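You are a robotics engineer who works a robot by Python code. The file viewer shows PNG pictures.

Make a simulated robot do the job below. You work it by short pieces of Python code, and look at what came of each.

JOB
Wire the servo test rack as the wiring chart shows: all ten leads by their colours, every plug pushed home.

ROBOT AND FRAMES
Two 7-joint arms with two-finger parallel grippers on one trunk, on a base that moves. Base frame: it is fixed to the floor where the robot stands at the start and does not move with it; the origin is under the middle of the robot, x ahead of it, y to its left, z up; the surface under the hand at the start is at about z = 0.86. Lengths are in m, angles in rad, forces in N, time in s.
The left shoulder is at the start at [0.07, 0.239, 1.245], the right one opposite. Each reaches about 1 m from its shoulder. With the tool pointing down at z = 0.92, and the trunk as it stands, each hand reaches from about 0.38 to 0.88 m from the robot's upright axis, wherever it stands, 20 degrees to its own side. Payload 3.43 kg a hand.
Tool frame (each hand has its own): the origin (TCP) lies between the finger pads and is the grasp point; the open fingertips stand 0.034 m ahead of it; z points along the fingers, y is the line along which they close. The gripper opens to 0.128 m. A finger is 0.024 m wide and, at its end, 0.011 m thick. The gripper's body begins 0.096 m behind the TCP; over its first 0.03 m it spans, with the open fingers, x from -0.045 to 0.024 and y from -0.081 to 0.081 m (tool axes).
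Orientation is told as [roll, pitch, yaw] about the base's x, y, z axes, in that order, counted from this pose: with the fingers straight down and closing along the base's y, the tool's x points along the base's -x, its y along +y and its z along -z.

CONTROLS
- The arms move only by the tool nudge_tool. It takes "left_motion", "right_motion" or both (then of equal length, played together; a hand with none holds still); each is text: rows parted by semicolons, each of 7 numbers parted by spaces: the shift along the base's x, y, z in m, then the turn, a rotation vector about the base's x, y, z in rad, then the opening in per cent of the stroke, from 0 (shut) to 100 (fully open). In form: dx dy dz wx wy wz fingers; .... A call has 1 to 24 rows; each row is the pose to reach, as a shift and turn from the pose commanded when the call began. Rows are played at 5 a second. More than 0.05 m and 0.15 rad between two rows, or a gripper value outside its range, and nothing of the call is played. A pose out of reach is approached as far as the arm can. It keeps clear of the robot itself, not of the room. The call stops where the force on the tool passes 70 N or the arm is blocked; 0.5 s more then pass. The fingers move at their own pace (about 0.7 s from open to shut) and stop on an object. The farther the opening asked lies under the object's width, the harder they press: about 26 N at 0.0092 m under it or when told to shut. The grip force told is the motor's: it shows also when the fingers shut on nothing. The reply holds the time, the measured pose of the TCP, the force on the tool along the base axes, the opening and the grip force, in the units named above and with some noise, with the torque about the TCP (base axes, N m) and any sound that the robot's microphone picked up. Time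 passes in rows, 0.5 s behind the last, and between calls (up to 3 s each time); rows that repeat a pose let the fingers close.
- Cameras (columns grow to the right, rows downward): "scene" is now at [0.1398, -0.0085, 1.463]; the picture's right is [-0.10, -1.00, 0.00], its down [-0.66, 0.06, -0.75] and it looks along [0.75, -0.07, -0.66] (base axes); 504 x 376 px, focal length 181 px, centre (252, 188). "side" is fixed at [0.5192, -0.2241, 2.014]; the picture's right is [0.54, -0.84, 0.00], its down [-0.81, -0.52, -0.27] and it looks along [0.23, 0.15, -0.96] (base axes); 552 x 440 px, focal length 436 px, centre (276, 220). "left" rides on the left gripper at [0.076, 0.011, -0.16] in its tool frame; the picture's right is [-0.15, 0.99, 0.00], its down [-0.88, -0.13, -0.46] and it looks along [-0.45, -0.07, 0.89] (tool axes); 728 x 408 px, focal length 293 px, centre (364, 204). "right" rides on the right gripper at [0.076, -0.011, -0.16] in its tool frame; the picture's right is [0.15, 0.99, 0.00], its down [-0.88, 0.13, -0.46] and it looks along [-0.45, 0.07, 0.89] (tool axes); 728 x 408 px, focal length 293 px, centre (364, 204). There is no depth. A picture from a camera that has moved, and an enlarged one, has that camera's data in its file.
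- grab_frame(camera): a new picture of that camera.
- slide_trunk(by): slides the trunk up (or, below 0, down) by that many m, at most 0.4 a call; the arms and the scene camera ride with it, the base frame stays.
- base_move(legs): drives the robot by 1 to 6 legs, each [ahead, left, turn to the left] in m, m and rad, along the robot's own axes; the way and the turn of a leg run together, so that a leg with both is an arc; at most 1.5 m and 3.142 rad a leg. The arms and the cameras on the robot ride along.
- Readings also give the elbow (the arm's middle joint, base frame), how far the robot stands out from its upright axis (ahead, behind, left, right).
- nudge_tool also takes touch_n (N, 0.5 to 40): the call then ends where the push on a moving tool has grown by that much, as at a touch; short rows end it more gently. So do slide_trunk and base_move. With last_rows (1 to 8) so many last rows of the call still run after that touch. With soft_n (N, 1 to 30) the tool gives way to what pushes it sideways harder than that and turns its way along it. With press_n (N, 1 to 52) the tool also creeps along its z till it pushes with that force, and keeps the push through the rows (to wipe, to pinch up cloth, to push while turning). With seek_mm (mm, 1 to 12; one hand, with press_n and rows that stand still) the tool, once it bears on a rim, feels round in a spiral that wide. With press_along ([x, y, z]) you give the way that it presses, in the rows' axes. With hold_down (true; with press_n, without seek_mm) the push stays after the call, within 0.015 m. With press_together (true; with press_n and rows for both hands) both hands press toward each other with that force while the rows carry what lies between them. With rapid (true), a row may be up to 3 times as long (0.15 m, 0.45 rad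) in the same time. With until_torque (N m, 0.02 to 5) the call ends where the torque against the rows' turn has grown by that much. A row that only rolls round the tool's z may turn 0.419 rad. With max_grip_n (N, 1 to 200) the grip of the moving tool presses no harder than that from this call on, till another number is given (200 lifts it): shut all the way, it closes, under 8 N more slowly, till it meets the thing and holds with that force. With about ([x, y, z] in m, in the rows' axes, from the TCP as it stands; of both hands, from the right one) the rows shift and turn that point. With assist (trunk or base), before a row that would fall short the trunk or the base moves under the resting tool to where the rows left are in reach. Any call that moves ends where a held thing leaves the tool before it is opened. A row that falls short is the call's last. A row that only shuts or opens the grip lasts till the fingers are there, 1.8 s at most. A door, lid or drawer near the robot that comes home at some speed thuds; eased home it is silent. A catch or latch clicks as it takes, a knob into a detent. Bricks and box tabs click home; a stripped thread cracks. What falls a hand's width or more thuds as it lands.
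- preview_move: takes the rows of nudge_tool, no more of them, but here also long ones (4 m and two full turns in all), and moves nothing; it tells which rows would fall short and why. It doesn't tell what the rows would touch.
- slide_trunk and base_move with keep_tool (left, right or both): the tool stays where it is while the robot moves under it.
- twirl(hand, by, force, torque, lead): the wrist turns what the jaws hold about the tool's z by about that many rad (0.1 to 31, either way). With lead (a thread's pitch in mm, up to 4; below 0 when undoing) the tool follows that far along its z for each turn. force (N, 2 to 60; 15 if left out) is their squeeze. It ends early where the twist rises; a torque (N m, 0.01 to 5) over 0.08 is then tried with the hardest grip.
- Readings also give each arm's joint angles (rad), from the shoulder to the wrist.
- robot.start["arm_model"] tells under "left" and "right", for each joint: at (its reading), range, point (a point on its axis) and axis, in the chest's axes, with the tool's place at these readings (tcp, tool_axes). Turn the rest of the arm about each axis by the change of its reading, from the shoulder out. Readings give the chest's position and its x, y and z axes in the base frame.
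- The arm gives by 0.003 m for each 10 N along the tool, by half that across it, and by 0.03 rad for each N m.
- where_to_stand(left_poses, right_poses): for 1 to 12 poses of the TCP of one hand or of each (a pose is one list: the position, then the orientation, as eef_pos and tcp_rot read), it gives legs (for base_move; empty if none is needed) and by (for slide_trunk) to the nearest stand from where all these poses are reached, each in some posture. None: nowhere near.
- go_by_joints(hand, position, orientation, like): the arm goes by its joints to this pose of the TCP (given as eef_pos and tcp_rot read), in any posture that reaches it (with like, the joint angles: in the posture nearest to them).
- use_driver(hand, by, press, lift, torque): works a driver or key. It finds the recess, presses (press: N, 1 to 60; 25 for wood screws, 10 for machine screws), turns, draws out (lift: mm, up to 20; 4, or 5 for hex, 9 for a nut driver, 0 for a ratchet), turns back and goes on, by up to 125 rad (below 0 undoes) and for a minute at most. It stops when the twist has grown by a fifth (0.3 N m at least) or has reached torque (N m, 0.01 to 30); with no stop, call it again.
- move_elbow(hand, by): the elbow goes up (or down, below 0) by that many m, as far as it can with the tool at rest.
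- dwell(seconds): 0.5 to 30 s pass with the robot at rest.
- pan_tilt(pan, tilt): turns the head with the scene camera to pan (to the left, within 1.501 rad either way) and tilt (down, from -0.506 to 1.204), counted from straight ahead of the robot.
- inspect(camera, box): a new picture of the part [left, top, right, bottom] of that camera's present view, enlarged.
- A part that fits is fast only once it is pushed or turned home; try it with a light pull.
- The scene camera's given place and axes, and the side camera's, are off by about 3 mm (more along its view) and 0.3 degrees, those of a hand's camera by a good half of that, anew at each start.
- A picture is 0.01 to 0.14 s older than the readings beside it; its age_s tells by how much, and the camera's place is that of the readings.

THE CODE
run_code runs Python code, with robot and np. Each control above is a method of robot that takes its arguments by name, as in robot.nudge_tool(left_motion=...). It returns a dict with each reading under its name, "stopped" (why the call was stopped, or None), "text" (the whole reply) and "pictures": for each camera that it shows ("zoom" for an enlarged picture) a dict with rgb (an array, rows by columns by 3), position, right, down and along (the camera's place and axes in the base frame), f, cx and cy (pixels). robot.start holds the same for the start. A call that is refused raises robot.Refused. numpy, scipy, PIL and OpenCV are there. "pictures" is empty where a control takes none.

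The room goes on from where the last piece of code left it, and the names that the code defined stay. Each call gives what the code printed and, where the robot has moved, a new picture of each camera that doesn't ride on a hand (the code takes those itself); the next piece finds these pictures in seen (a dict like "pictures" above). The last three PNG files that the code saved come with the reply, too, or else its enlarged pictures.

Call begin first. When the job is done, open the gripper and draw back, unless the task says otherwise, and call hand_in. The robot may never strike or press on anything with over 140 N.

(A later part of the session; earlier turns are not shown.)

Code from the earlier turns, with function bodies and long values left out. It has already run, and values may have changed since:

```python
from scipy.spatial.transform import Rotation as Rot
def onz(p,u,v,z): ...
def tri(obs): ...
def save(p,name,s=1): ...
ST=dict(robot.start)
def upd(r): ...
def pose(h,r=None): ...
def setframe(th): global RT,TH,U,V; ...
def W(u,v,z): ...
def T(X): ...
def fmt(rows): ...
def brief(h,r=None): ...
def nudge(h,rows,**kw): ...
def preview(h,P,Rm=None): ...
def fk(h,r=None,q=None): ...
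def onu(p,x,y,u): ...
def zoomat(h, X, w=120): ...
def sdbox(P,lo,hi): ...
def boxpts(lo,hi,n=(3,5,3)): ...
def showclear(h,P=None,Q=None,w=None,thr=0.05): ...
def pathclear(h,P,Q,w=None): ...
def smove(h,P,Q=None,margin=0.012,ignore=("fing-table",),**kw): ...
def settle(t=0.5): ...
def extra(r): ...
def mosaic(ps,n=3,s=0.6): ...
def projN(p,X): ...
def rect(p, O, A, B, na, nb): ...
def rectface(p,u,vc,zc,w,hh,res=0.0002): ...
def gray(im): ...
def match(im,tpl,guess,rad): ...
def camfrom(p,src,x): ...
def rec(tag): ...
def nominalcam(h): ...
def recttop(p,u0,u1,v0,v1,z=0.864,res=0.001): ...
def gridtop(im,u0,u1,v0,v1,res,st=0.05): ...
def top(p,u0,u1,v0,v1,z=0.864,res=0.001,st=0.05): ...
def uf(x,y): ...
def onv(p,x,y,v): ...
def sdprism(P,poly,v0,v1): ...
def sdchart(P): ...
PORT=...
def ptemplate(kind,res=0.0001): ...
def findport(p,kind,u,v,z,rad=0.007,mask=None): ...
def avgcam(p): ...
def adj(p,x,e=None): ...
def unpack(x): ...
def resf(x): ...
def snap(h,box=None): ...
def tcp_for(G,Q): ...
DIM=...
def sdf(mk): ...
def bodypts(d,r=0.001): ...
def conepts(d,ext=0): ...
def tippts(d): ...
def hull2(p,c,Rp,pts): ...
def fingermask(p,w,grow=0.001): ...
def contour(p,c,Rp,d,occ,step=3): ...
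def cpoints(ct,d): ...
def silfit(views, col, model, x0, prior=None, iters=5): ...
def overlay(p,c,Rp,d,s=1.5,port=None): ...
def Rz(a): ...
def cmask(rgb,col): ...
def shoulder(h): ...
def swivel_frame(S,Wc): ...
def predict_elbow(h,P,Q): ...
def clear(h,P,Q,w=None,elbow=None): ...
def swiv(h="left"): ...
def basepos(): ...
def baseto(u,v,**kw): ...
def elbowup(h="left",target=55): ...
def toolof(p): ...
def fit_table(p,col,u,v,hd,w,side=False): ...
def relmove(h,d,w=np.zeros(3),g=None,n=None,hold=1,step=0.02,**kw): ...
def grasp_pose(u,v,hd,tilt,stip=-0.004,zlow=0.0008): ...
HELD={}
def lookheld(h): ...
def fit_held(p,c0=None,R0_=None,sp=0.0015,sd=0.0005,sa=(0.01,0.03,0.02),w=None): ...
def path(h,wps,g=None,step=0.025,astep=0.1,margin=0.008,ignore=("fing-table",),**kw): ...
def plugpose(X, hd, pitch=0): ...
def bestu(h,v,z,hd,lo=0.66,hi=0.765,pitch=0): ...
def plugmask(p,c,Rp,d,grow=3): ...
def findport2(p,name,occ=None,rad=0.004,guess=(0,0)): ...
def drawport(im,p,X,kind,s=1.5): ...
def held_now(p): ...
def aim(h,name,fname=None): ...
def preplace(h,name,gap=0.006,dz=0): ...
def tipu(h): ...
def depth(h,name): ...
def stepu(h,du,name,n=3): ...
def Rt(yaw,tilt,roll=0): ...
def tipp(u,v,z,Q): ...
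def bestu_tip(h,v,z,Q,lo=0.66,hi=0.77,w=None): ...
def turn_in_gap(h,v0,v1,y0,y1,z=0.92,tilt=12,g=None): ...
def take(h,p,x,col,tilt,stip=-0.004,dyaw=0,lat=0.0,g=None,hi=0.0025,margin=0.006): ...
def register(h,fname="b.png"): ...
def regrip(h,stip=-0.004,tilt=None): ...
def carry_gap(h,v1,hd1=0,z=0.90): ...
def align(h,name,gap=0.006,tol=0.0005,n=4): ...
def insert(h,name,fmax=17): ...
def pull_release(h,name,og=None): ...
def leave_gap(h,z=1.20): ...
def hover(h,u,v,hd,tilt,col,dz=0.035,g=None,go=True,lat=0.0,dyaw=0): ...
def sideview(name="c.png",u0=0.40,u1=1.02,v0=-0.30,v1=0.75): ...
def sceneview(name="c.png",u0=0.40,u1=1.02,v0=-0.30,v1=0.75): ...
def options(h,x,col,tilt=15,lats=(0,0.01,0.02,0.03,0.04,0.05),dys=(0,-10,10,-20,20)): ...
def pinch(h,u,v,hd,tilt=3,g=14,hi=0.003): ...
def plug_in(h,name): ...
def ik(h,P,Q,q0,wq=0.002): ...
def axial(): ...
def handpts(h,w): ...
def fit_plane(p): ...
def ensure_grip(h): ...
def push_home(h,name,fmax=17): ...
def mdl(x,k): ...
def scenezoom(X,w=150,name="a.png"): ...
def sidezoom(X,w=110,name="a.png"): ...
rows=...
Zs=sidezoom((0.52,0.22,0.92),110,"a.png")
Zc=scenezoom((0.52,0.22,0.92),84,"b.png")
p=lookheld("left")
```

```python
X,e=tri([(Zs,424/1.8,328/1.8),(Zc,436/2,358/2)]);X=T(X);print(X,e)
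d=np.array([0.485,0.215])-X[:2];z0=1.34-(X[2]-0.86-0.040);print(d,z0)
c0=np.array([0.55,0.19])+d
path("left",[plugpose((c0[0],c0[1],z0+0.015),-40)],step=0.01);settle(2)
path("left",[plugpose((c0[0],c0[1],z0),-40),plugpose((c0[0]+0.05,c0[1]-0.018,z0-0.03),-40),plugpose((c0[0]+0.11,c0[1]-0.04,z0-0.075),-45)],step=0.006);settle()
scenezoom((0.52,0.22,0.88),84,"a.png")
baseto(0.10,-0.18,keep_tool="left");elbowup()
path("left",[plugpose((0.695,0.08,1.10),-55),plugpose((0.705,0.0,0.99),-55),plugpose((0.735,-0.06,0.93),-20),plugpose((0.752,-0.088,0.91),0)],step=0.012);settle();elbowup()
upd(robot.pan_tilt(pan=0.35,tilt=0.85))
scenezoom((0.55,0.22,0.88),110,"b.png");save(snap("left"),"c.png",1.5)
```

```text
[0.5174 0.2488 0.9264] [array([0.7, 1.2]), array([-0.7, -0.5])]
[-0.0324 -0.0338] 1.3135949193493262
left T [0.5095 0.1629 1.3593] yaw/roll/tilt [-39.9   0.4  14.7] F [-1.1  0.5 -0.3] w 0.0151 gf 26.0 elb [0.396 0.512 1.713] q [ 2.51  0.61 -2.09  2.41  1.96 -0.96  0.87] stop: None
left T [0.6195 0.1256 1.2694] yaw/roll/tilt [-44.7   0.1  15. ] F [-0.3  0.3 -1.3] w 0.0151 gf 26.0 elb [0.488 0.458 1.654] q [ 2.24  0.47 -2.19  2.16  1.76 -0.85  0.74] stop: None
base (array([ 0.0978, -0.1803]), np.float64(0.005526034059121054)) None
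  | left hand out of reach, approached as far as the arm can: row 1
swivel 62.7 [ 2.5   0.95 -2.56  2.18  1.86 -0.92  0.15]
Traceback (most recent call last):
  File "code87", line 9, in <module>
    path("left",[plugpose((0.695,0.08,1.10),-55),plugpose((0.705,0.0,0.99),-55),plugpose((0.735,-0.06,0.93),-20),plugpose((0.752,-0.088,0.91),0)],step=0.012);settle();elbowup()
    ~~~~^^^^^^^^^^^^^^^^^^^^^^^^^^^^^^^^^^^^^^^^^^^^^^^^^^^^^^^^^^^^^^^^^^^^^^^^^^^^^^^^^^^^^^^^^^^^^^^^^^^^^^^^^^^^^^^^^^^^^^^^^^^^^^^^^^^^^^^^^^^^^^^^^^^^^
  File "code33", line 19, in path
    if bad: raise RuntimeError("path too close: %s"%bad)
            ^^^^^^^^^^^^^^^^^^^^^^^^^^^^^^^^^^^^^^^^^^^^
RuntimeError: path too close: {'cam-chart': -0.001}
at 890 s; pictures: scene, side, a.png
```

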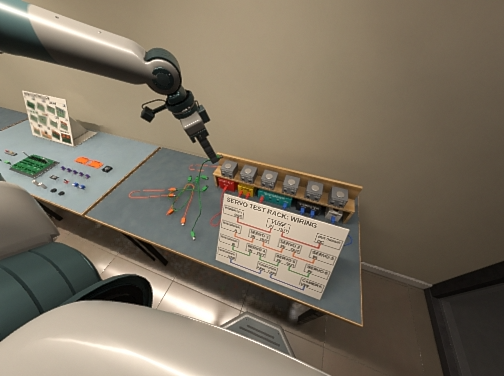

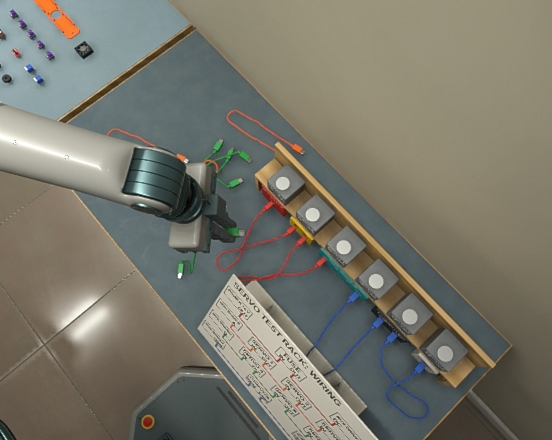

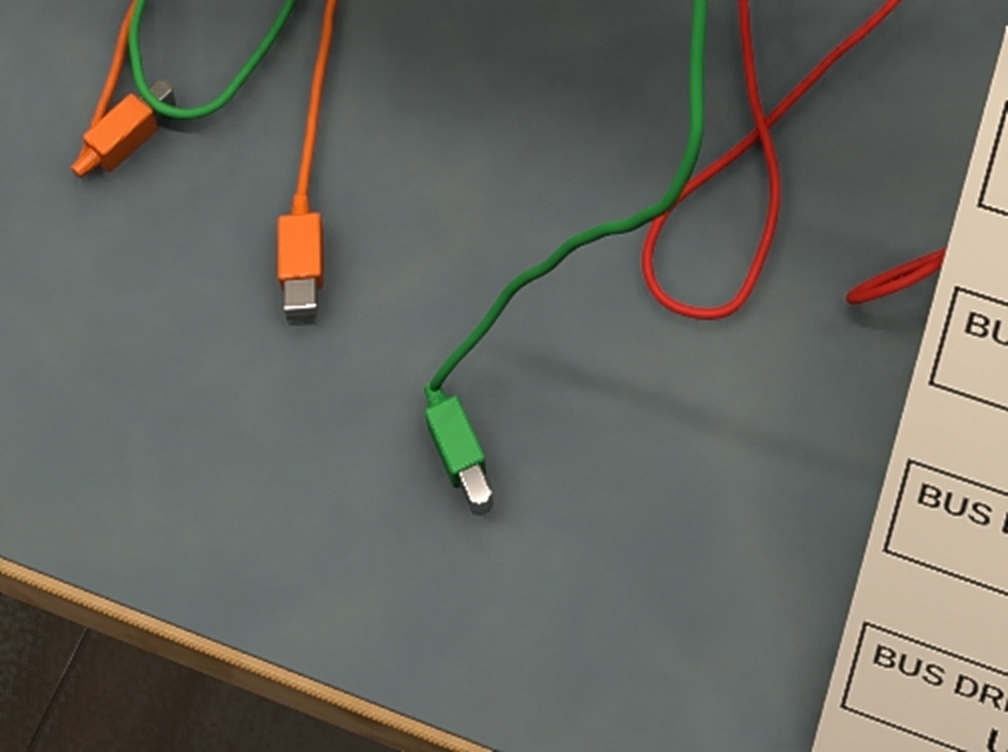

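```python
def gap_path(h,pts,hi=0.76,**kw):
    # pts: (v,z,heading) of the held plug; u is chosen for the most room
    P,Q=pose(h);c=T(P+Q@HELD["c"]);a=T(Q@HELD["R"][:,0]);prev=np.array([c[1],c[2],np.degrees(np.arctan2(a[1],a[0]))]);wp=[];mm=[]
    for pt in pts:
        pt=np.array(pt,float);n=max(1,int(np.ceil(max(abs(pt[2]-prev[2])/12,np.linalg.norm(pt[:2]-prev[:2])/0.04))))
        for k in range(1,n+1):
            v,z,hd=prev+(pt-prev)*k/n;best=None
            for u in np.arange(0.68,hi+1e-6,0.005):
                cl=clear(h,*plugpose((u,v,z),hd));m_=min(0.03,min(x for kk,x in cl.items() if "table" not in kk))
                last=T(wp[-1][0]+wp[-1][1]@HELD["c"])[0] if wp else c[0]
                sc=m_-0.05*abs(u-last)
                if best is None or sc>best[0]: best=(sc,u,m_)
            wp.append(plugpose((best[1],v,z),hd));mm.append((round(best[1],3),round(best[2],3)))
        prev=pt
    print("u, room:",[(float(a),float(b)) for a,b in mm]);return path(h,wp,**kw)
path("left",[plugpose((0.69,0.10,1.14),-65)],step=0.012)
gap_path("left",[(0.02,1.0,-70),(-0.04,0.925,-70),(-0.088,0.92,0)],step=0.012);settle();elbowup()
scenezoom((0.55,0.22,0.88),110,"b.png");save(snap("left"),"c.png",1.5)
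```

```text
left T [0.6866 0.1086 1.1689] yaw/roll/tilt [-64.9  -0.2  15. ] F [ 0.6  0.4 -0.4] w 0.0151 gf 26.0 elb [0.43  0.392 1.508] q [ 1.95  0.95 -2.17  1.93  1.76 -0.98 -0.27] stop: None
u, room: [(0.69, 0.03), (0.69, 0.03), (0.705, 0.03), (0.715, 0.03), (0.72, 0.03), (0.725, 0.03), (0.705, 0.023), (0.715, 0.024), (0.72, 0.025), (0.74, 0.024), (0.75, 0.025), (0.755, 0.023), (0.76, 0.025)]
left T [ 0.7469 -0.0885  0.9496] yaw/roll/tilt [-0.3 -0.1 14.9] F [ 0.4  0.3 -0.4] w 0.0151 gf 26.0 elb [0.575 0.187 1.342] q [ 1.4   0.38 -2.    1.6   1.09 -1.03  1.44] stop: None
swivel 55.6 [ 1.56  0.27 -2.29  1.59  1.19 -0.81  1.56]
at 906 s; pictures: scene, side, b.png, c.png
```

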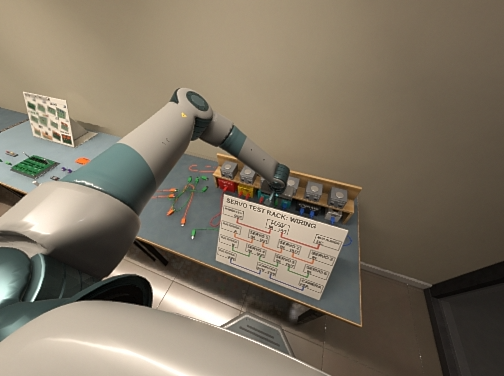

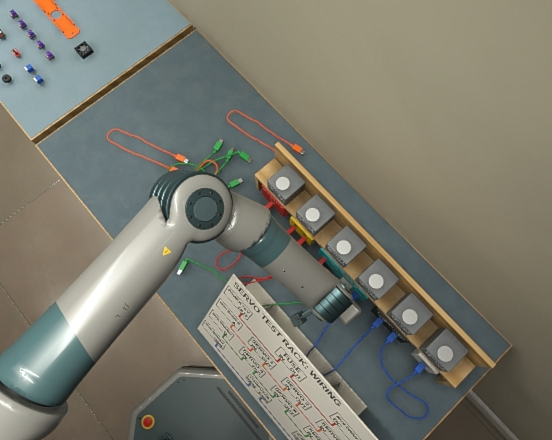

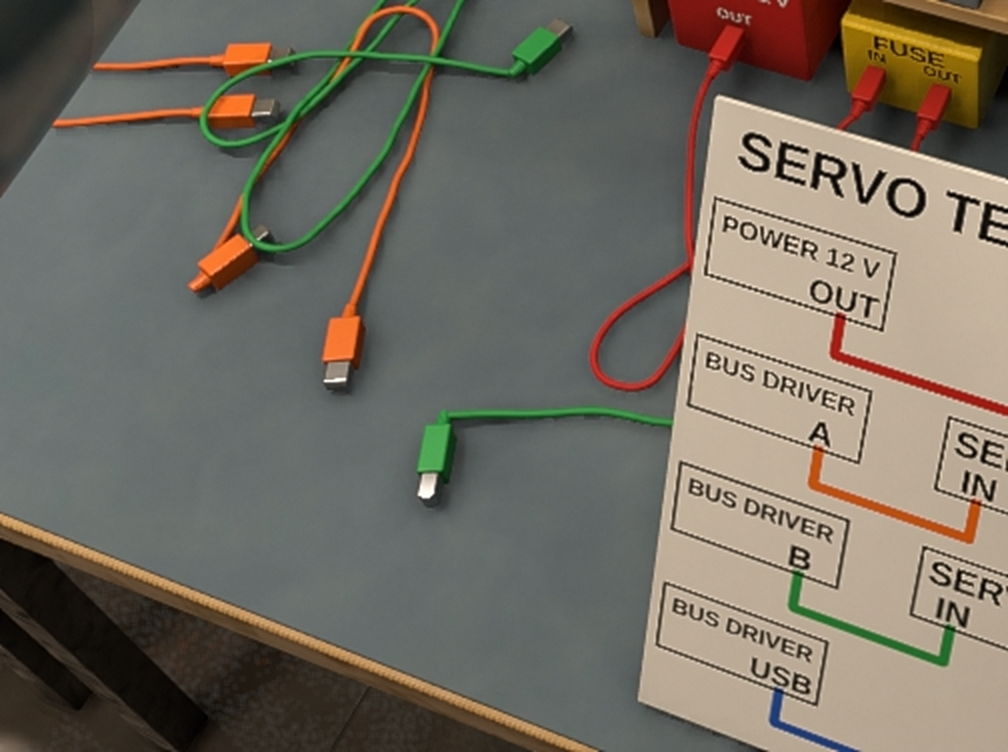

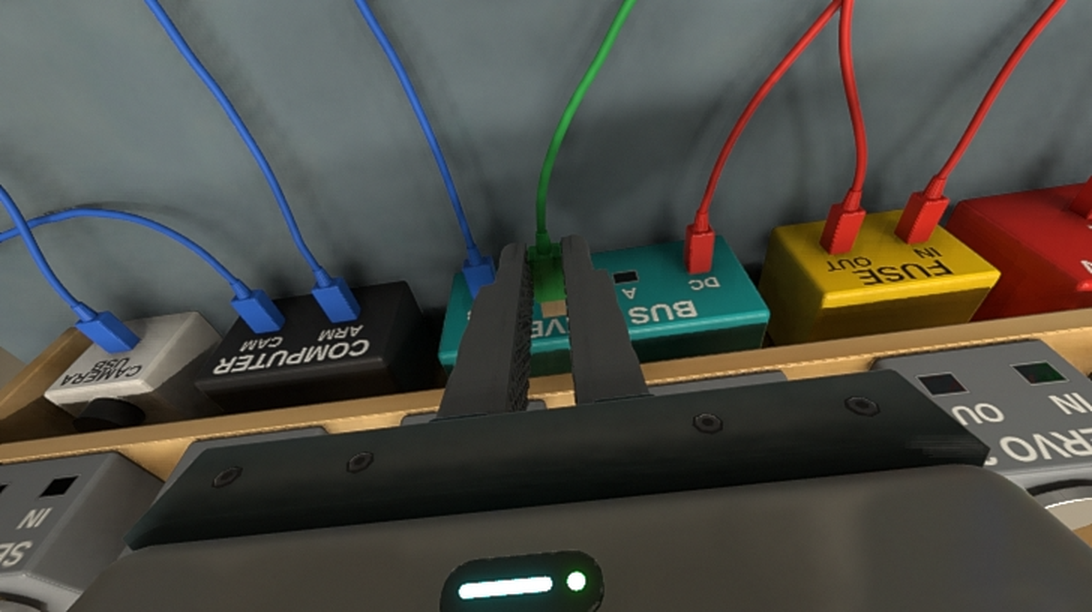

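```python
def lookheld(h):
    P,Q=pose(h);sv=DIM[HELD["col"]]["kind"]=="sv"
    return zoomat(h,P+Q@HELD["c"]+Q@HELD["R"][:,0]*(0.009 if sv else 0.004),140 if sv else 122)
def plug_in(h,name):
    gap=0.008 if PORT[name][0]=="sv" else 0.006
    path(h,[preplace(h,name,gap+0.001)]);showclear(h,thr=0.03)
    e=align(h,name,gap=gap,tol=0.0007)
    ok=insert(h,name) and pull_release(h,name)
    if not ok: aim(h,name,"b.png")
    save(snap(h),"c.png",1.5);print("OK" if ok else "FAILED",name);return ok
plug_in("left","B")
```

```text
left T [ 0.7465 -0.0873  0.9207] yaw/roll/tilt [ 0.1 -0.1 14.8] F [0.  0.6 0. ] w 0.0151 gf 26.0 elb [0.58  0.165 1.356] q [ 1.46  0.3  -2.18  1.54  1.12 -0.88  1.52] stop: None
  clear: {'fing-rack': 0.026, 'fing-table': 0.025, 'body-rack': 0.027}
in hand: shift mm (plug axes) [-0.03  0.21  0.13] turn deg [-0.  -1.5  0.1] q 0.88
B port-tip mm [ 9.42 -0.86  0.56] seen vs map [-0.7 -0. ] score 69 yaw/pitch/roll [ 0.2 -0.4 -0. ]
first stop: depth 2.8 F [-3.1 -1.2 -0.9]
  du 0.0015 depth 7.1 F [-2.6 -0.7  0.8]
  du 0.0015 depth 7.4 F [-3.1 -0.3  1.3]
  du 0.0015 depth 7.5 F [-5.8  1.9  1.3]
  du 0.0015 depth 7.8 F [-7.2  0.2  1.5]
  du 0.0015 depth 8.0 F [-8.8  0.3  0.6]
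  du 0.0015 depth 11.5 F [-8.   0.7  2.5]
  | heard: snap
  du 0.0015 depth 12.0 F [-8.3  0.6  1.6]
  du 0.0012 depth 12.6 F [-8.7 -0.   2.2]
  du 0.0012 depth 12.6 F [-10.5  -1.4   2.5]
  du -0.003 depth 12.6 F [-5.3 -0.4  1. ]
  du -0.0012 depth 12.6 F [-2.3 -0.   0.6]
  du -0.0012 depth 12.6 F [ 0.6 -1.4 -0.7]
  du -0.0012 depth 12.6 F [ 3.  -1.4 -1.3]
  du 0.001 depth 12.6 F [ 1.4 -1.5 -0.5]
pull test 12.6 12.6 True
OK B
at 922 s; pictures: scene, side, a.png, b.png, c.png
```

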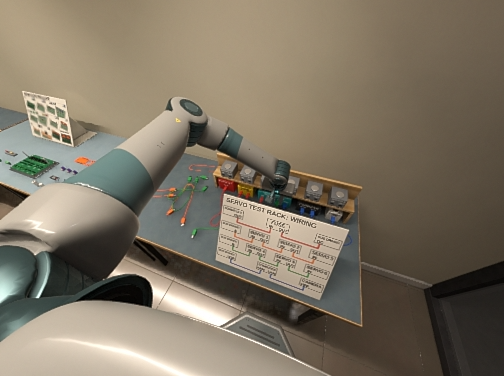

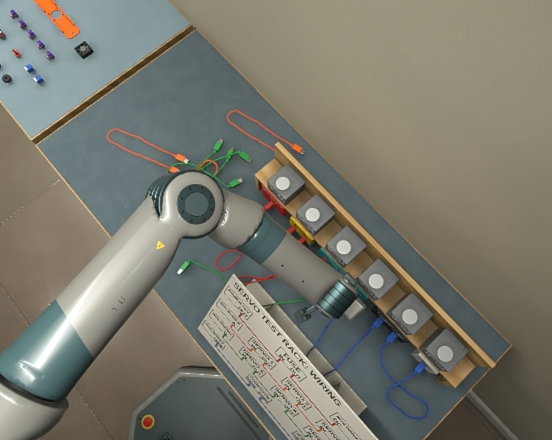

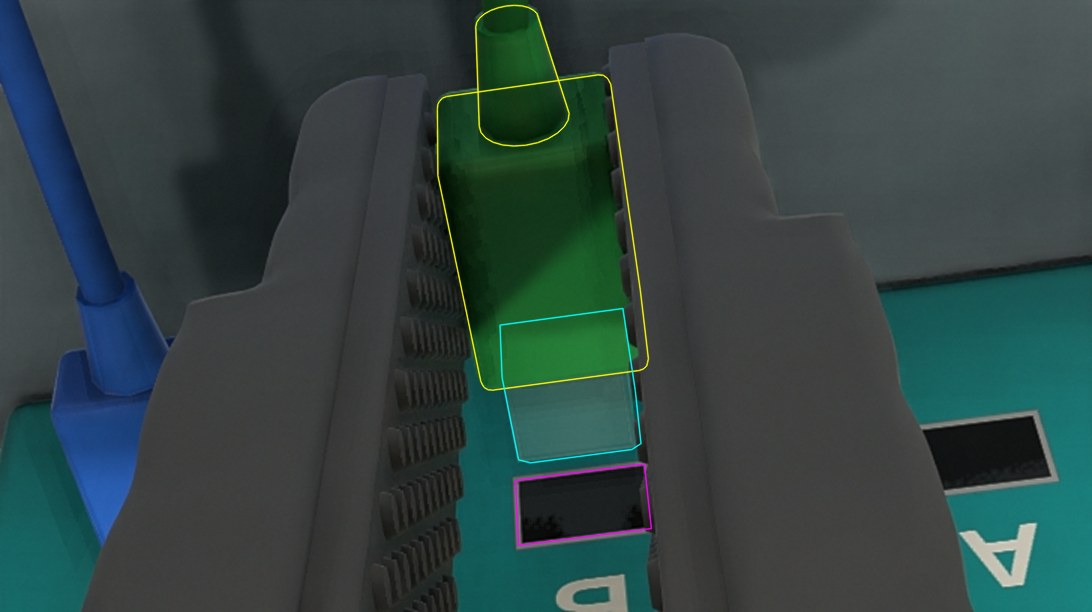

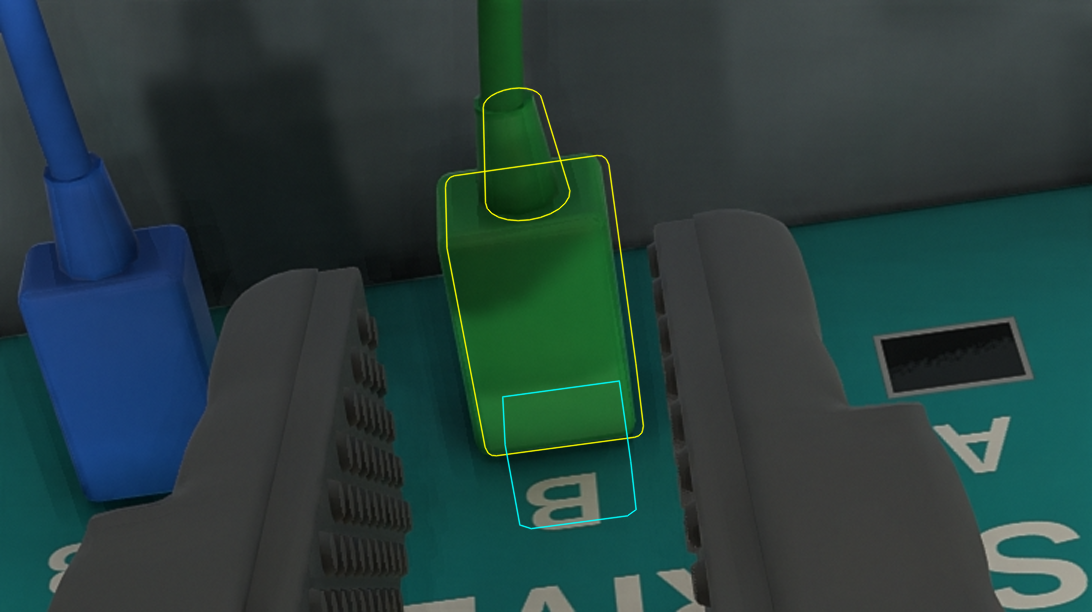

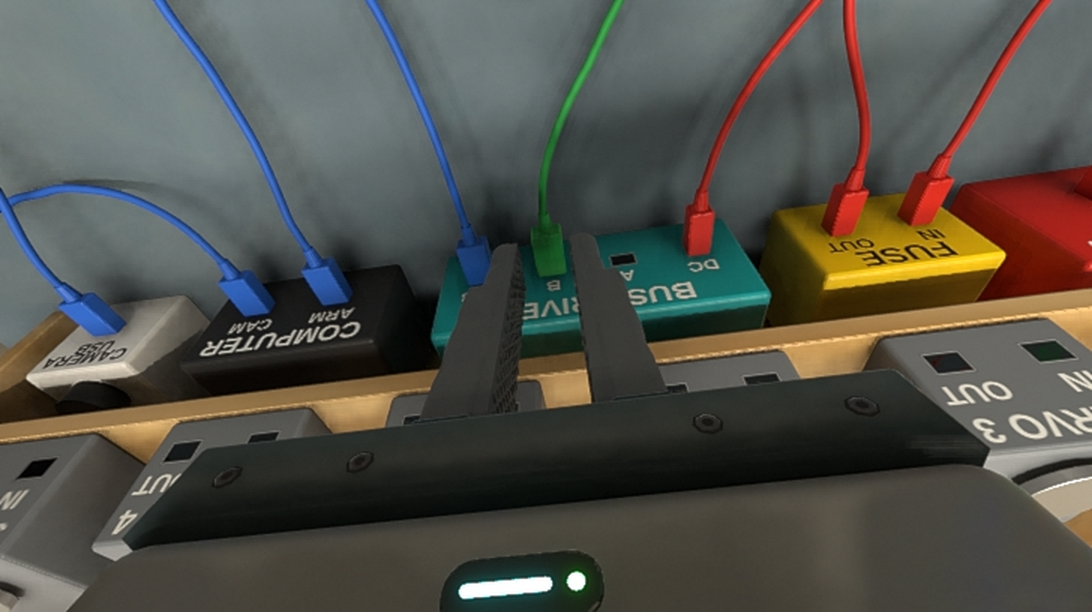

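```python
X=T(onz(seen["side"],183,266,0.868));print(X)
path("left",[tipp(0.745,-0.07,0.95,Rt(0,10)),tipp(0.74,0.18,0.97,Rt(0,8)),tipp(0.66,0.24,0.99,Rt(-40,5))],g=35)
baseto(0.08,-0.10,keep_tool="left")
path("left",[tipp(0.55,0.24,0.98,Rt(-110,5)),tipp(X[0]+0.005,X[1],0.91,Rt(-165,8))]);elbowup();settle()
p=zoomat("left",W(*X),150)
x,q,M=fit_table(p,"green",X[0],X[1],-168,0.045);save(overlay(p,*M),"a.png")
x2,q2,M2=fit_table(p,"green",X[0],X[1],-168,0.045,side=True);save(overlay(p,*M2),"b.png")
```

```text
[0.5043 0.2313 0.868 ]
left T [0.658  0.2408 1.025 ] yaw/roll/tilt [-40.   -0.2   4.9] F [0.1 0.4 0.5] w 0.0453 gf 0.1 elb [0.399 0.428 1.428] q [ 1.68  1.07 -2.18  1.8   1.5  -0.97  0.03] stop: None
base (array([ 0.0844, -0.1019]), np.float64(0.005526034059121054)) None
left T [0.5137 0.2327 0.9446] yaw/roll/tilt [-165.2    0.1    8.4] F [0.4 0.2 0.1] w 0.0453 gf 0.1 elb [0.405 0.479 1.376] q [ 1.44  0.99 -2.15  2.01  1.33 -1.02 -1.81] stop: None
swivel 55.5 [ 1.59  0.92 -2.38  2.01  1.37 -0.88 -1.77]
plug on table u,v,hd [0.5079 0.226 ] -173.5 q 0.33
plug on table u,v,hd [0.5097 0.2252] -170.9 q 0.79
at 938 s; pictures: scene, side, a.png, b.png
```

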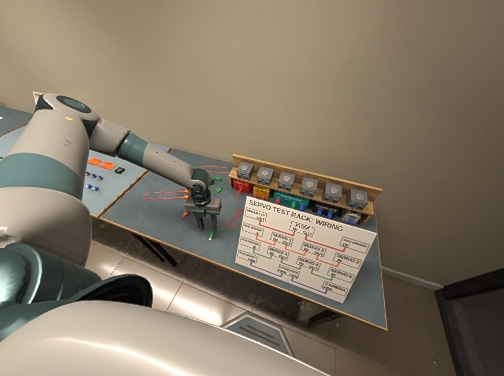

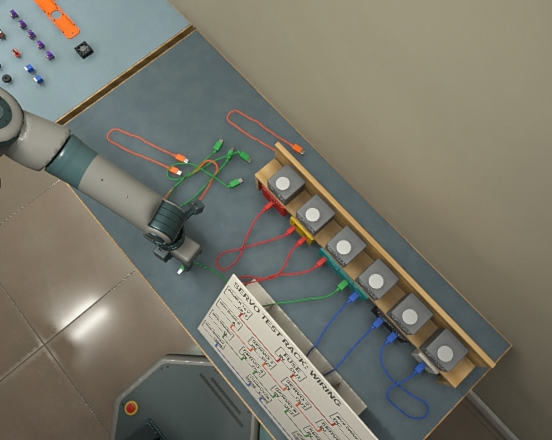

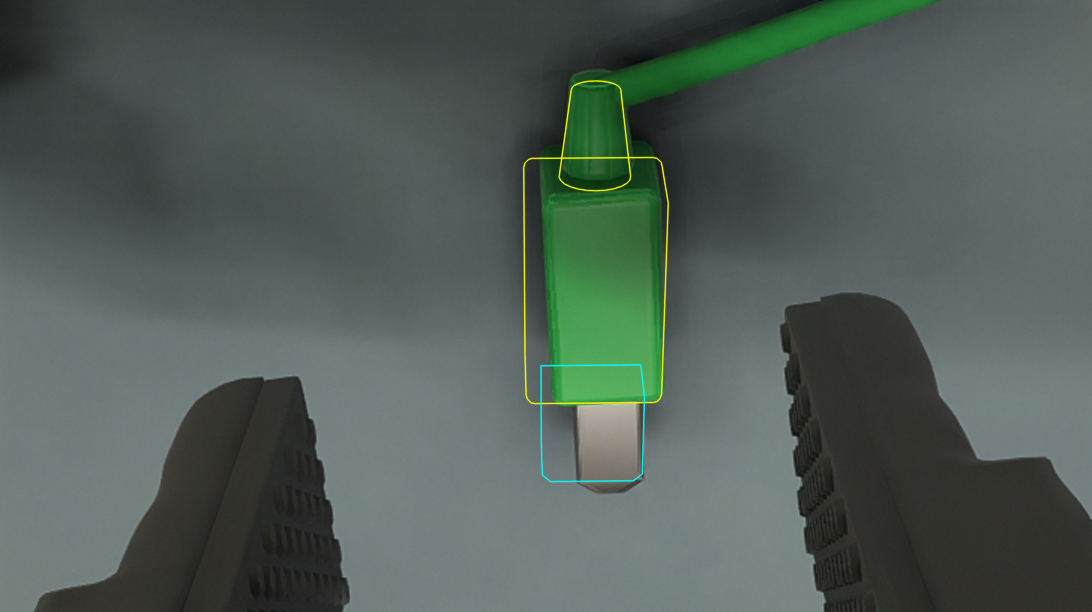

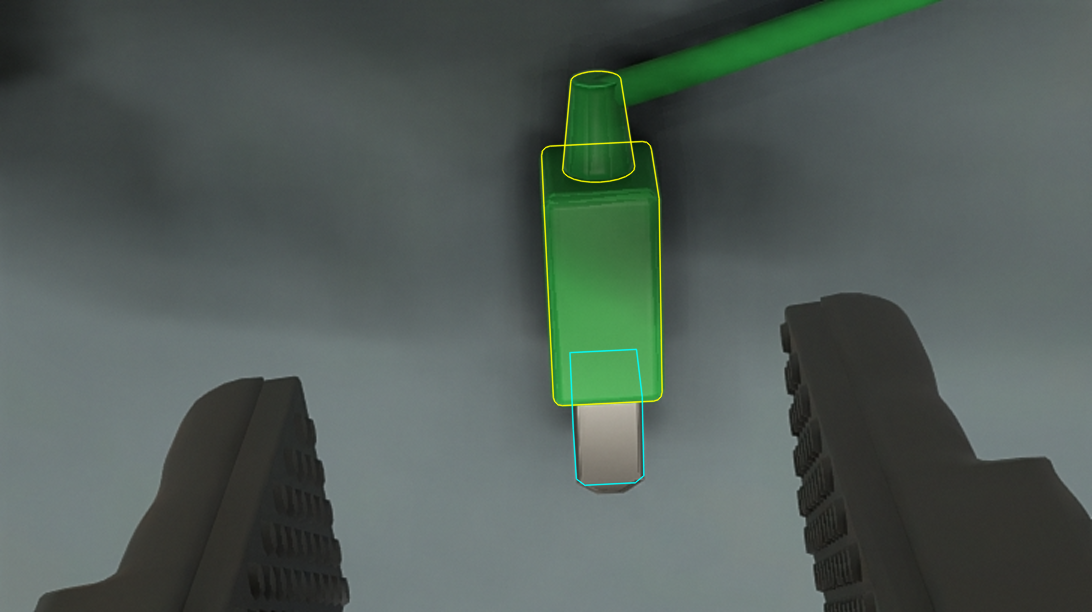

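```python
def flip(h,p,x,sgn=1,g=40):
    hd=np.degrees(x[2]);Y=RT@Rz(x[2])[:,1]*sgn;half=g*0.00128/2
    c=W(x[0],x[1],0)+Y*(half-0.006-0.003)
    Qg=Rt(hd,0);Pg=np.array([c[0],c[1],0.86])-0.034*Qg[:,2];Pc,Qc=toolof(p)
    cl=clear(h,Pg,Qg,2*half);bad={k:round(float(v),3) for k,v in cl.items() if v<0.006 and k!="fing-table"};assert not bad,bad
    relmove(h,Pg-Pc+[0,0,0.022],Rot.from_matrix(Qg@Qc.T).as_rotvec(),g=g,hold=2)
    r=nudge(h,[[0,0,-0.0025*k,0,0,0,g] for k in range(1,12)],touch_n=2.5);print("dz",pose(h)[0][2]-Pg[2])
    pts=[(0,0.002),(0.002,0.003),(0.004,0.005),(0.006,0.007),(0.008,0.009),(0.010,0.0105),(0.012,0.0115),(0.015,0.012),(0.018,0.012),(0.021,0.012),(0.021,0.012),(0.015,0.025),(0.0,0.045)]
    nudge(h,[list(Y*a+[0,0,b])+[0,0,0,g] for a,b in pts]);settle()
    X=T(W(x[0],x[1],0.866)+Y*0.0135);p=zoomat(h,W(*X),150)
    xa,qa,Ma=fit_table(p,HELD.get("next","green"),X[0],X[1],hd,2*half);xb,qb,Mb=fit_table(p,HELD.get("next","green"),X[0],X[1],hd,2*half,side=True)
    save(overlay(p,*(Ma if qa>qb else Mb)),"a.png");print("flat" if qa>qb else "on side");return p,(xa if qa>qb else xb),qa>qb
p,x,flat=flip("left",p,x2,1)
```

```text
| stopped in row 11 (left hand): the force on the tool changed by as much as was asked; the commanded pose now lies on the row's line, as far along as the tool got
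dz 0.0012999999999999678
plug on table u,v,hd [0.515  0.2091] -141.2 q 0.38
plug on table u,v,hd [0.5166 0.2088] -138.6 q 0.91
on side
at 946 s; pictures: scene, side, a.png
```

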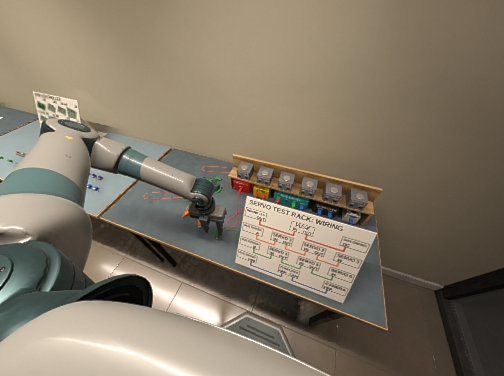

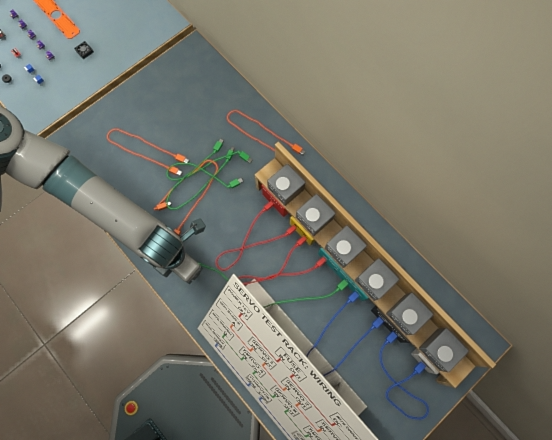

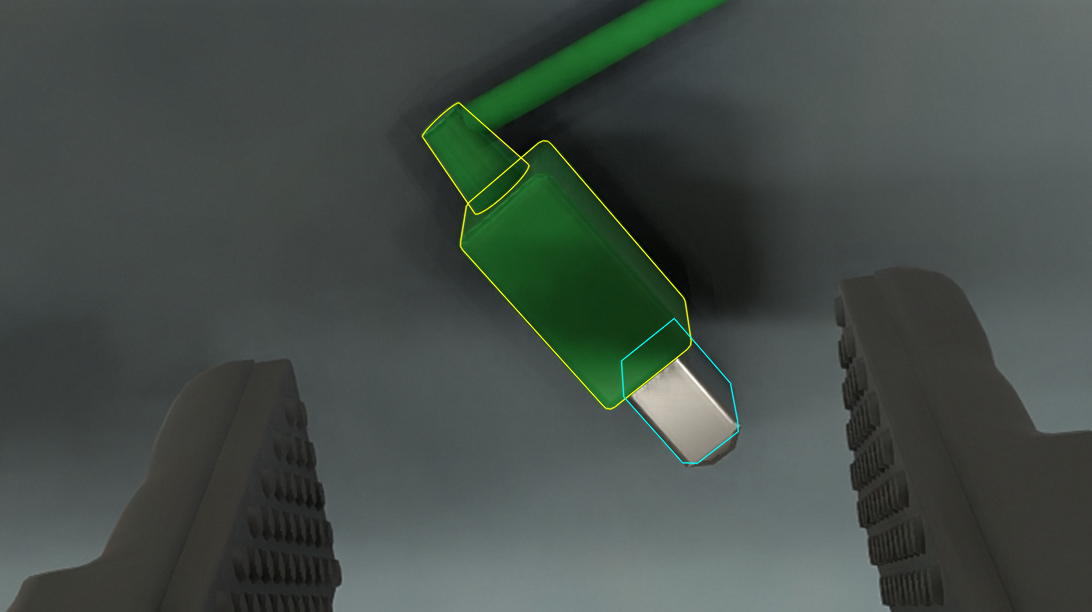

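```python
def rollover(h,p,x,col,sgn=-1,g=40,d=0.004):
    hd=np.degrees(x[2]);Y=RT@Rz(x[2])[:,1]*sgn;half=g*0.00128/2
    c=W(x[0],x[1],0)+Y*(0.006-d-half)
    Qg=Rt(hd,0);Pg=np.array([c[0],c[1],0.875])-0.034*Qg[:,2];Pc,Qc=toolof(p)
    for off in (0,0.022):
        cl=clear(h,Pg+Y*off,Qg,2*half);bad={k:round(float(v),3) for k,v in cl.items() if v<0.006 and k!="fing-table"};assert not bad,bad
    relmove(h,Pg-Pc+[0,0,0.016],Rot.from_matrix(Qg@Qc.T).as_rotvec(),g=g,hold=2);settle()
    p=zoomat(h,W(x[0],x[1],0.868),140);x,q,M=fit_table(p,col,x[0],x[1],hd,2*half,side=True);Pc,Qc=toolof(p)
    c=W(x[0],x[1],0)+Y*(0.006-d-half);e=c-(Pc+0.034*Qc[:,2]);e[2]=0;print("shift",np.round(e*1000,1))
    r=nudge(h,[list(e+[0,0,-0.002*k])+[0,0,0,g] for k in range(1,12)],touch_n=2.5);dz=pose(h)[0][2]-Pg[2];print("dz",round(dz,4))
    assert r["stopped"] and abs(dz)<0.004
    pts=[(0,-0.0014),(0,-0.0014),(0.002,-0.0014),(0.004,-0.0014),(0.006,-0.0016),(0.008,-0.002),(0.010,-0.0025),(0.012,-0.003),(0.015,-0.003),(0.018,-0.002),(0.022,0.002),(0.022,0.015),(0.012,0.03)]
    nudge(h,[list(Y*a+[0,0,b])+[0,0,0,g] for a,b in pts]);settle()
    X=T(W(x[0],x[1],0.866)+Y*0.0135);p=zoomat(h,W(*X),170)
    xa,qa,Ma=fit_table(p,col,X[0],X[1],hd,2*half);xb,qb,Mb=fit_table(p,col,X[0],X[1],hd,2*half,side=True)
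    save(overlay(p,*(Ma if qa>qb else Mb)),"a.png");print("flat" if qa>qb else "on side");return p,(xa if qa>qb else xb),qa>qb
p,x,flat=rollover("left",p,x,"green",-1)
```

```text
plug on table u,v,hd [0.5157 0.2087] -138.3 q 0.85
shift [-1.4  0.1  0. ]
  | stopped in row 9 (left hand): the force on the tool changed by as much as was asked; the commanded pose now lies on the row's line, as far along as the tool got
dz 0.0009
plug on table u,v,hd [0.5087 0.2221] -154.0 q 0.13
plug on table u,v,hd [0.5096 0.2218] -152.0 q 0.12
flat
at 954 s; pictures: scene, side, a.png
```

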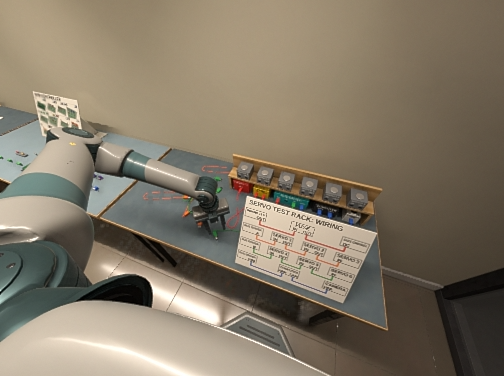

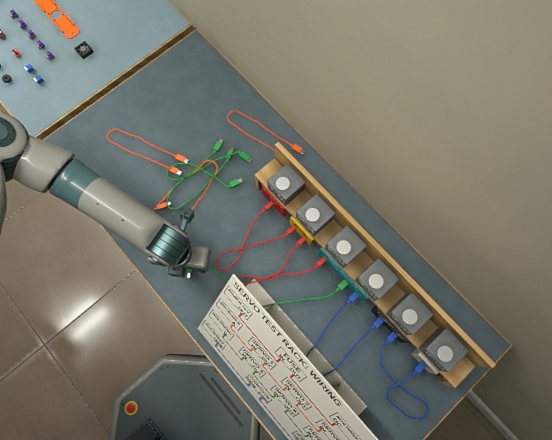

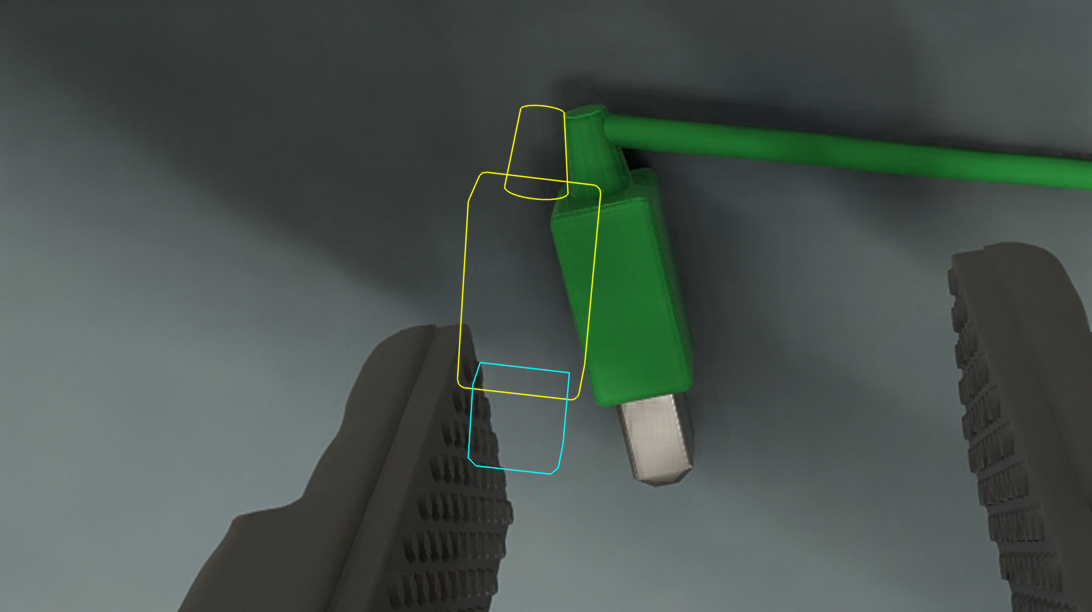

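```python
import inspect as _i
names=[k for k,v in globals().items() if callable(v) and getattr(v,'__module__',None) in ('__main__',None,globals().get('__name__')) and not k.startswith('_')]
h='left'
p=zoomat(h,W(0.515,0.21,0.866),170);save(p,'a.png',1.5)
save(snap(h),'b.png',1.5)
z=sideview('c.png')
```

```text
at 954 s; pictures: a.png, b.png, c.png
```

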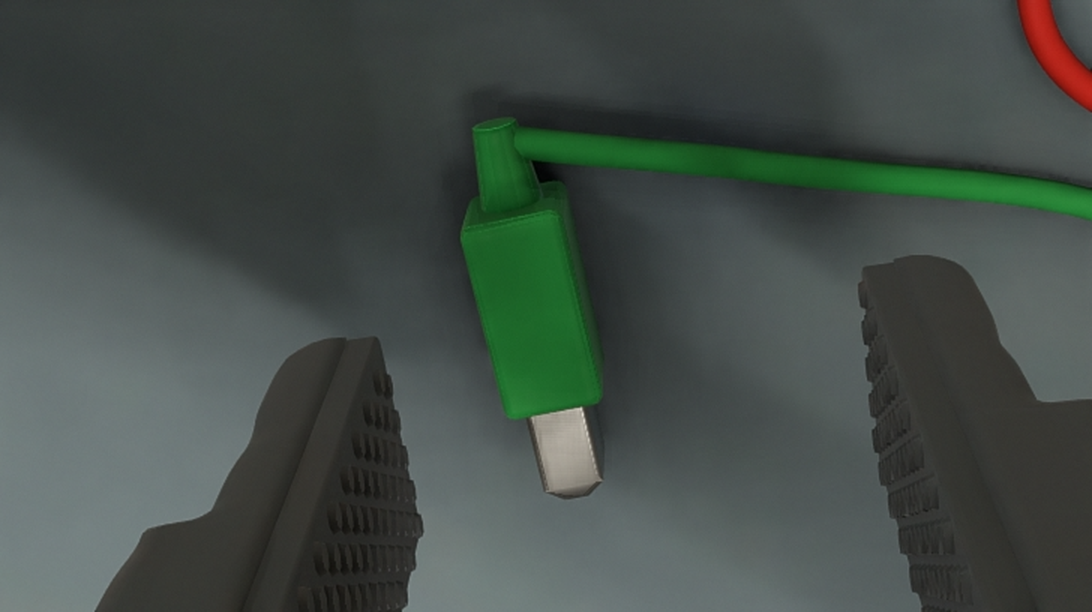

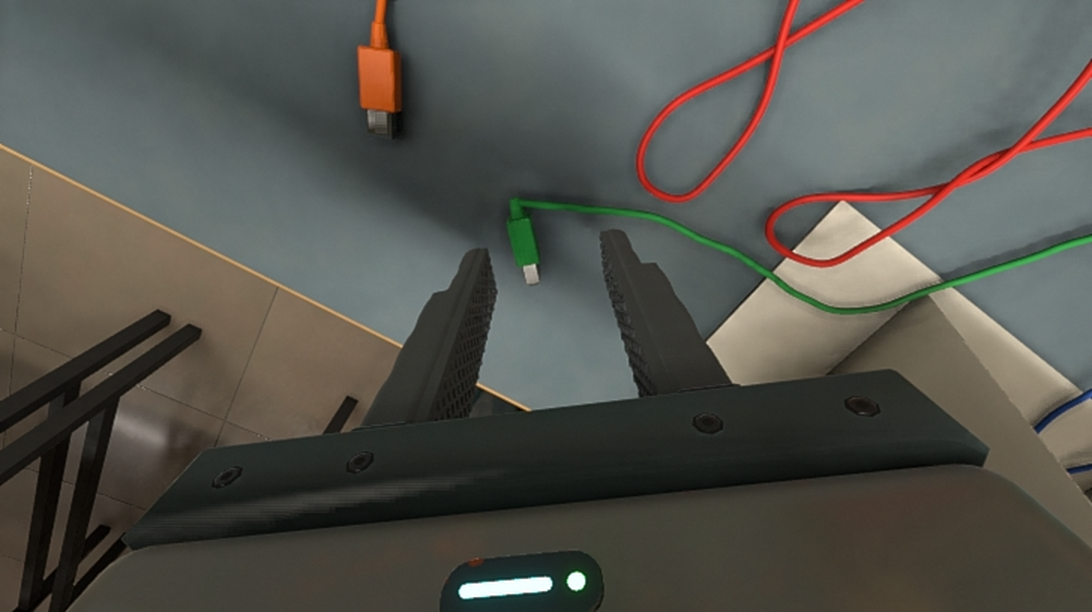

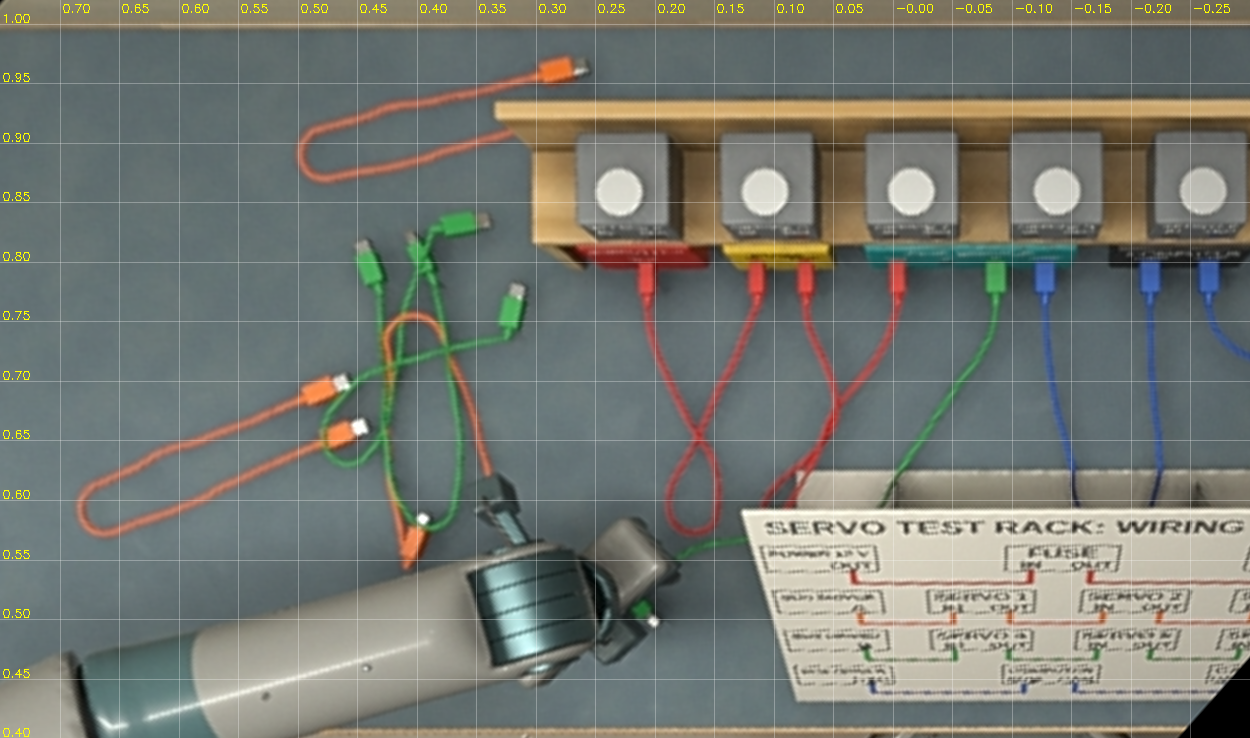

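```python
h='left';w=ST[h+"_gripper_width"]
p=zoomat(h,W(0.515,0.21,0.866),150)
for sd_ in (True,False):
    x,q,M=fit_table(p,'green',0.513,0.212,-137,w,side=sd_)
    if sd_: xs=x;save(overlay(p,*M),'a.png')
print(np.round(T(pose(h)[0]),4),np.round(ST[h+"_joint angles"],2))
for hd in (np.degrees(xs[2]),-110,-90):
  for ro in (52,-52):
    Q=Rt(hd,0,ro);P=W(xs[0],xs[1],0.872)-0.034*Q[:,2]
    print(round(hd),ro,'lean',np.round(T(-Q[:,2]),2));showclear(h,P,Q,0.016,thr=0.04)
```

```text
plug on table u,v,hd [0.5159 0.2119] -135.6 q 0.95
plug on table u,v,hd [0.5142 0.212 ] -138.5 q 0.35
[0.5229 0.2014 0.9395] [ 1.31  0.96 -2.    2.09  1.07 -1.11 -1.14]
-136 52 lean [-0.55  0.56  0.62]
  clear: {'fing-table': -0.004, 'body-table': 0.028}
-136 -52 lean [ 0.55 -0.56  0.62]
  clear: {'fing-table': -0.004, 'body-chart': 0.025, 'body-table': 0.028, 'fore-chart': 0.011}
-110 52 lean [-0.74  0.27  0.62]
  clear: {'fing-table': -0.004, 'body-table': 0.028}
-110 -52 lean [ 0.74 -0.27  0.62]
  clear: {'fing-table': -0.004, 'body-table': 0.028, 'wrist-rack': 0.019, 'fore-rack': 0.027}
-90 52 lean [-0.79 -0.    0.62]
  clear: {'fing-table': -0.004, 'body-table': 0.028}
-90 -52 lean [0.79 0.   0.62]
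  clear: {'fing-table': -0.004, 'body-table': 0.028, 'wrist-rack': 0.006, 'fore-rack': 0.014}
at 954 s; pictures: a.png
```

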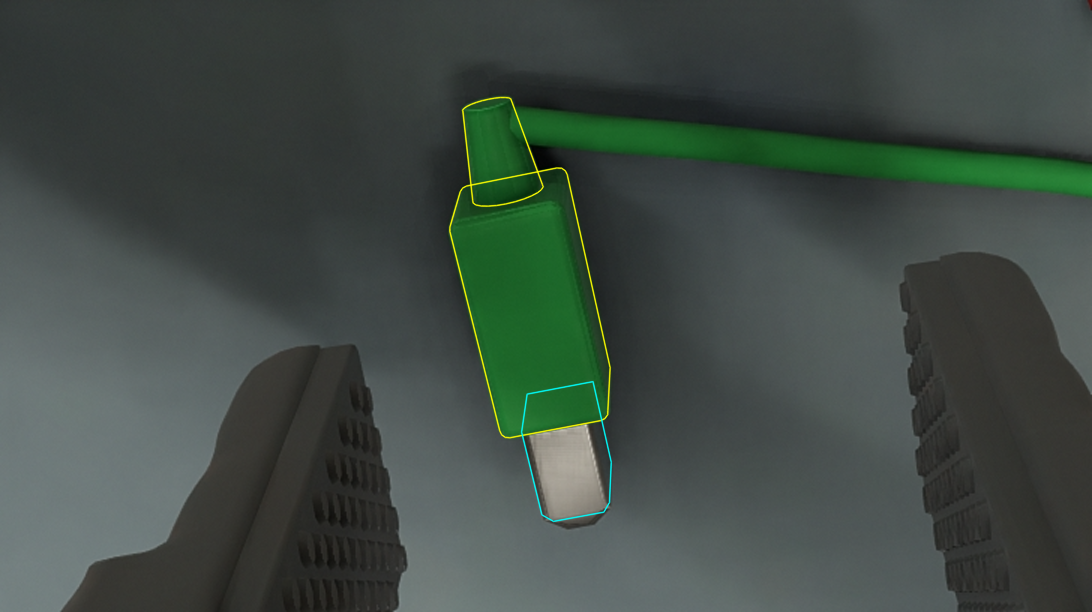

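```python
for hd in (-135.6,-110,-90,-60):
    Q=Rt(hd,0,52);P=W(xs[0],xs[1],0.875)-0.034*Q[:,2]
    print(hd);preview(h,P,Q)
def take_edge(h,p,x,dep=0.0048,g=24):
    hd=np.degrees(x[2]);Qg=Rt(hd,0);Pg=W(x[0],x[1],0.86+0.0156-dep)-0.034*Qg[:,2];Pc,Qc=toolof(p)
    cl=clear(h,Pg,Qg,g*0.00128);bad={k:round(float(v),3) for k,v in cl.items() if v<0.006 and k!="fing-table"};assert not bad,bad
    relmove(h,Pg-Pc+[0,0,0.012],Rot.from_matrix(Qg@Qc.T).as_rotvec(),g=g,hold=2)
    r=nudge(h,[[0,0,-0.003*k,0,0,0,g] for k in range(1,5)],touch_n=3);settle()
    print("dz",np.round(pose(h)[0][2]-Pg[2],4),r["stopped"]);assert not r["stopped"]
    nudge(h,[[0,0,0,0,0,0,0]]*2);settle();brief(h)
take_edge(h,p,xs)
relmove(h,[0,0,0.015]);settle();brief(h)
P,Q=pose(h);p=zoomat(h,P+0.036*Q[:,2],150);save(p,'a.png',1.5)
```

```text
-135.6
every row is in reach
-110
every row is in reach
-90
every row is in reach
-60
every row is in reach
dz -0.0009 None
left T [0.5164 0.2132 0.9043] yaw/roll/tilt [-135.6    0.2   -0.1] F [-0.2  0.3  0.2] w 0.0121 gf 26.3 elb [0.401 0.478 1.32 ] q [ 1.23  0.97 -2.01  2.05  1.   -1.06 -1.09] stop: None
left T [0.516  0.2128 0.9209] yaw/roll/tilt [-135.6    0.2   -0.1] F [ 0.7 -0.2 -0.1] w 0.0121 gf 25.9 elb [0.398 0.482 1.332] q [ 1.25  0.99 -2.    2.07  1.03 -1.08 -1.1 ] stop: None
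at 959 s; pictures: scene, side, a.png
```

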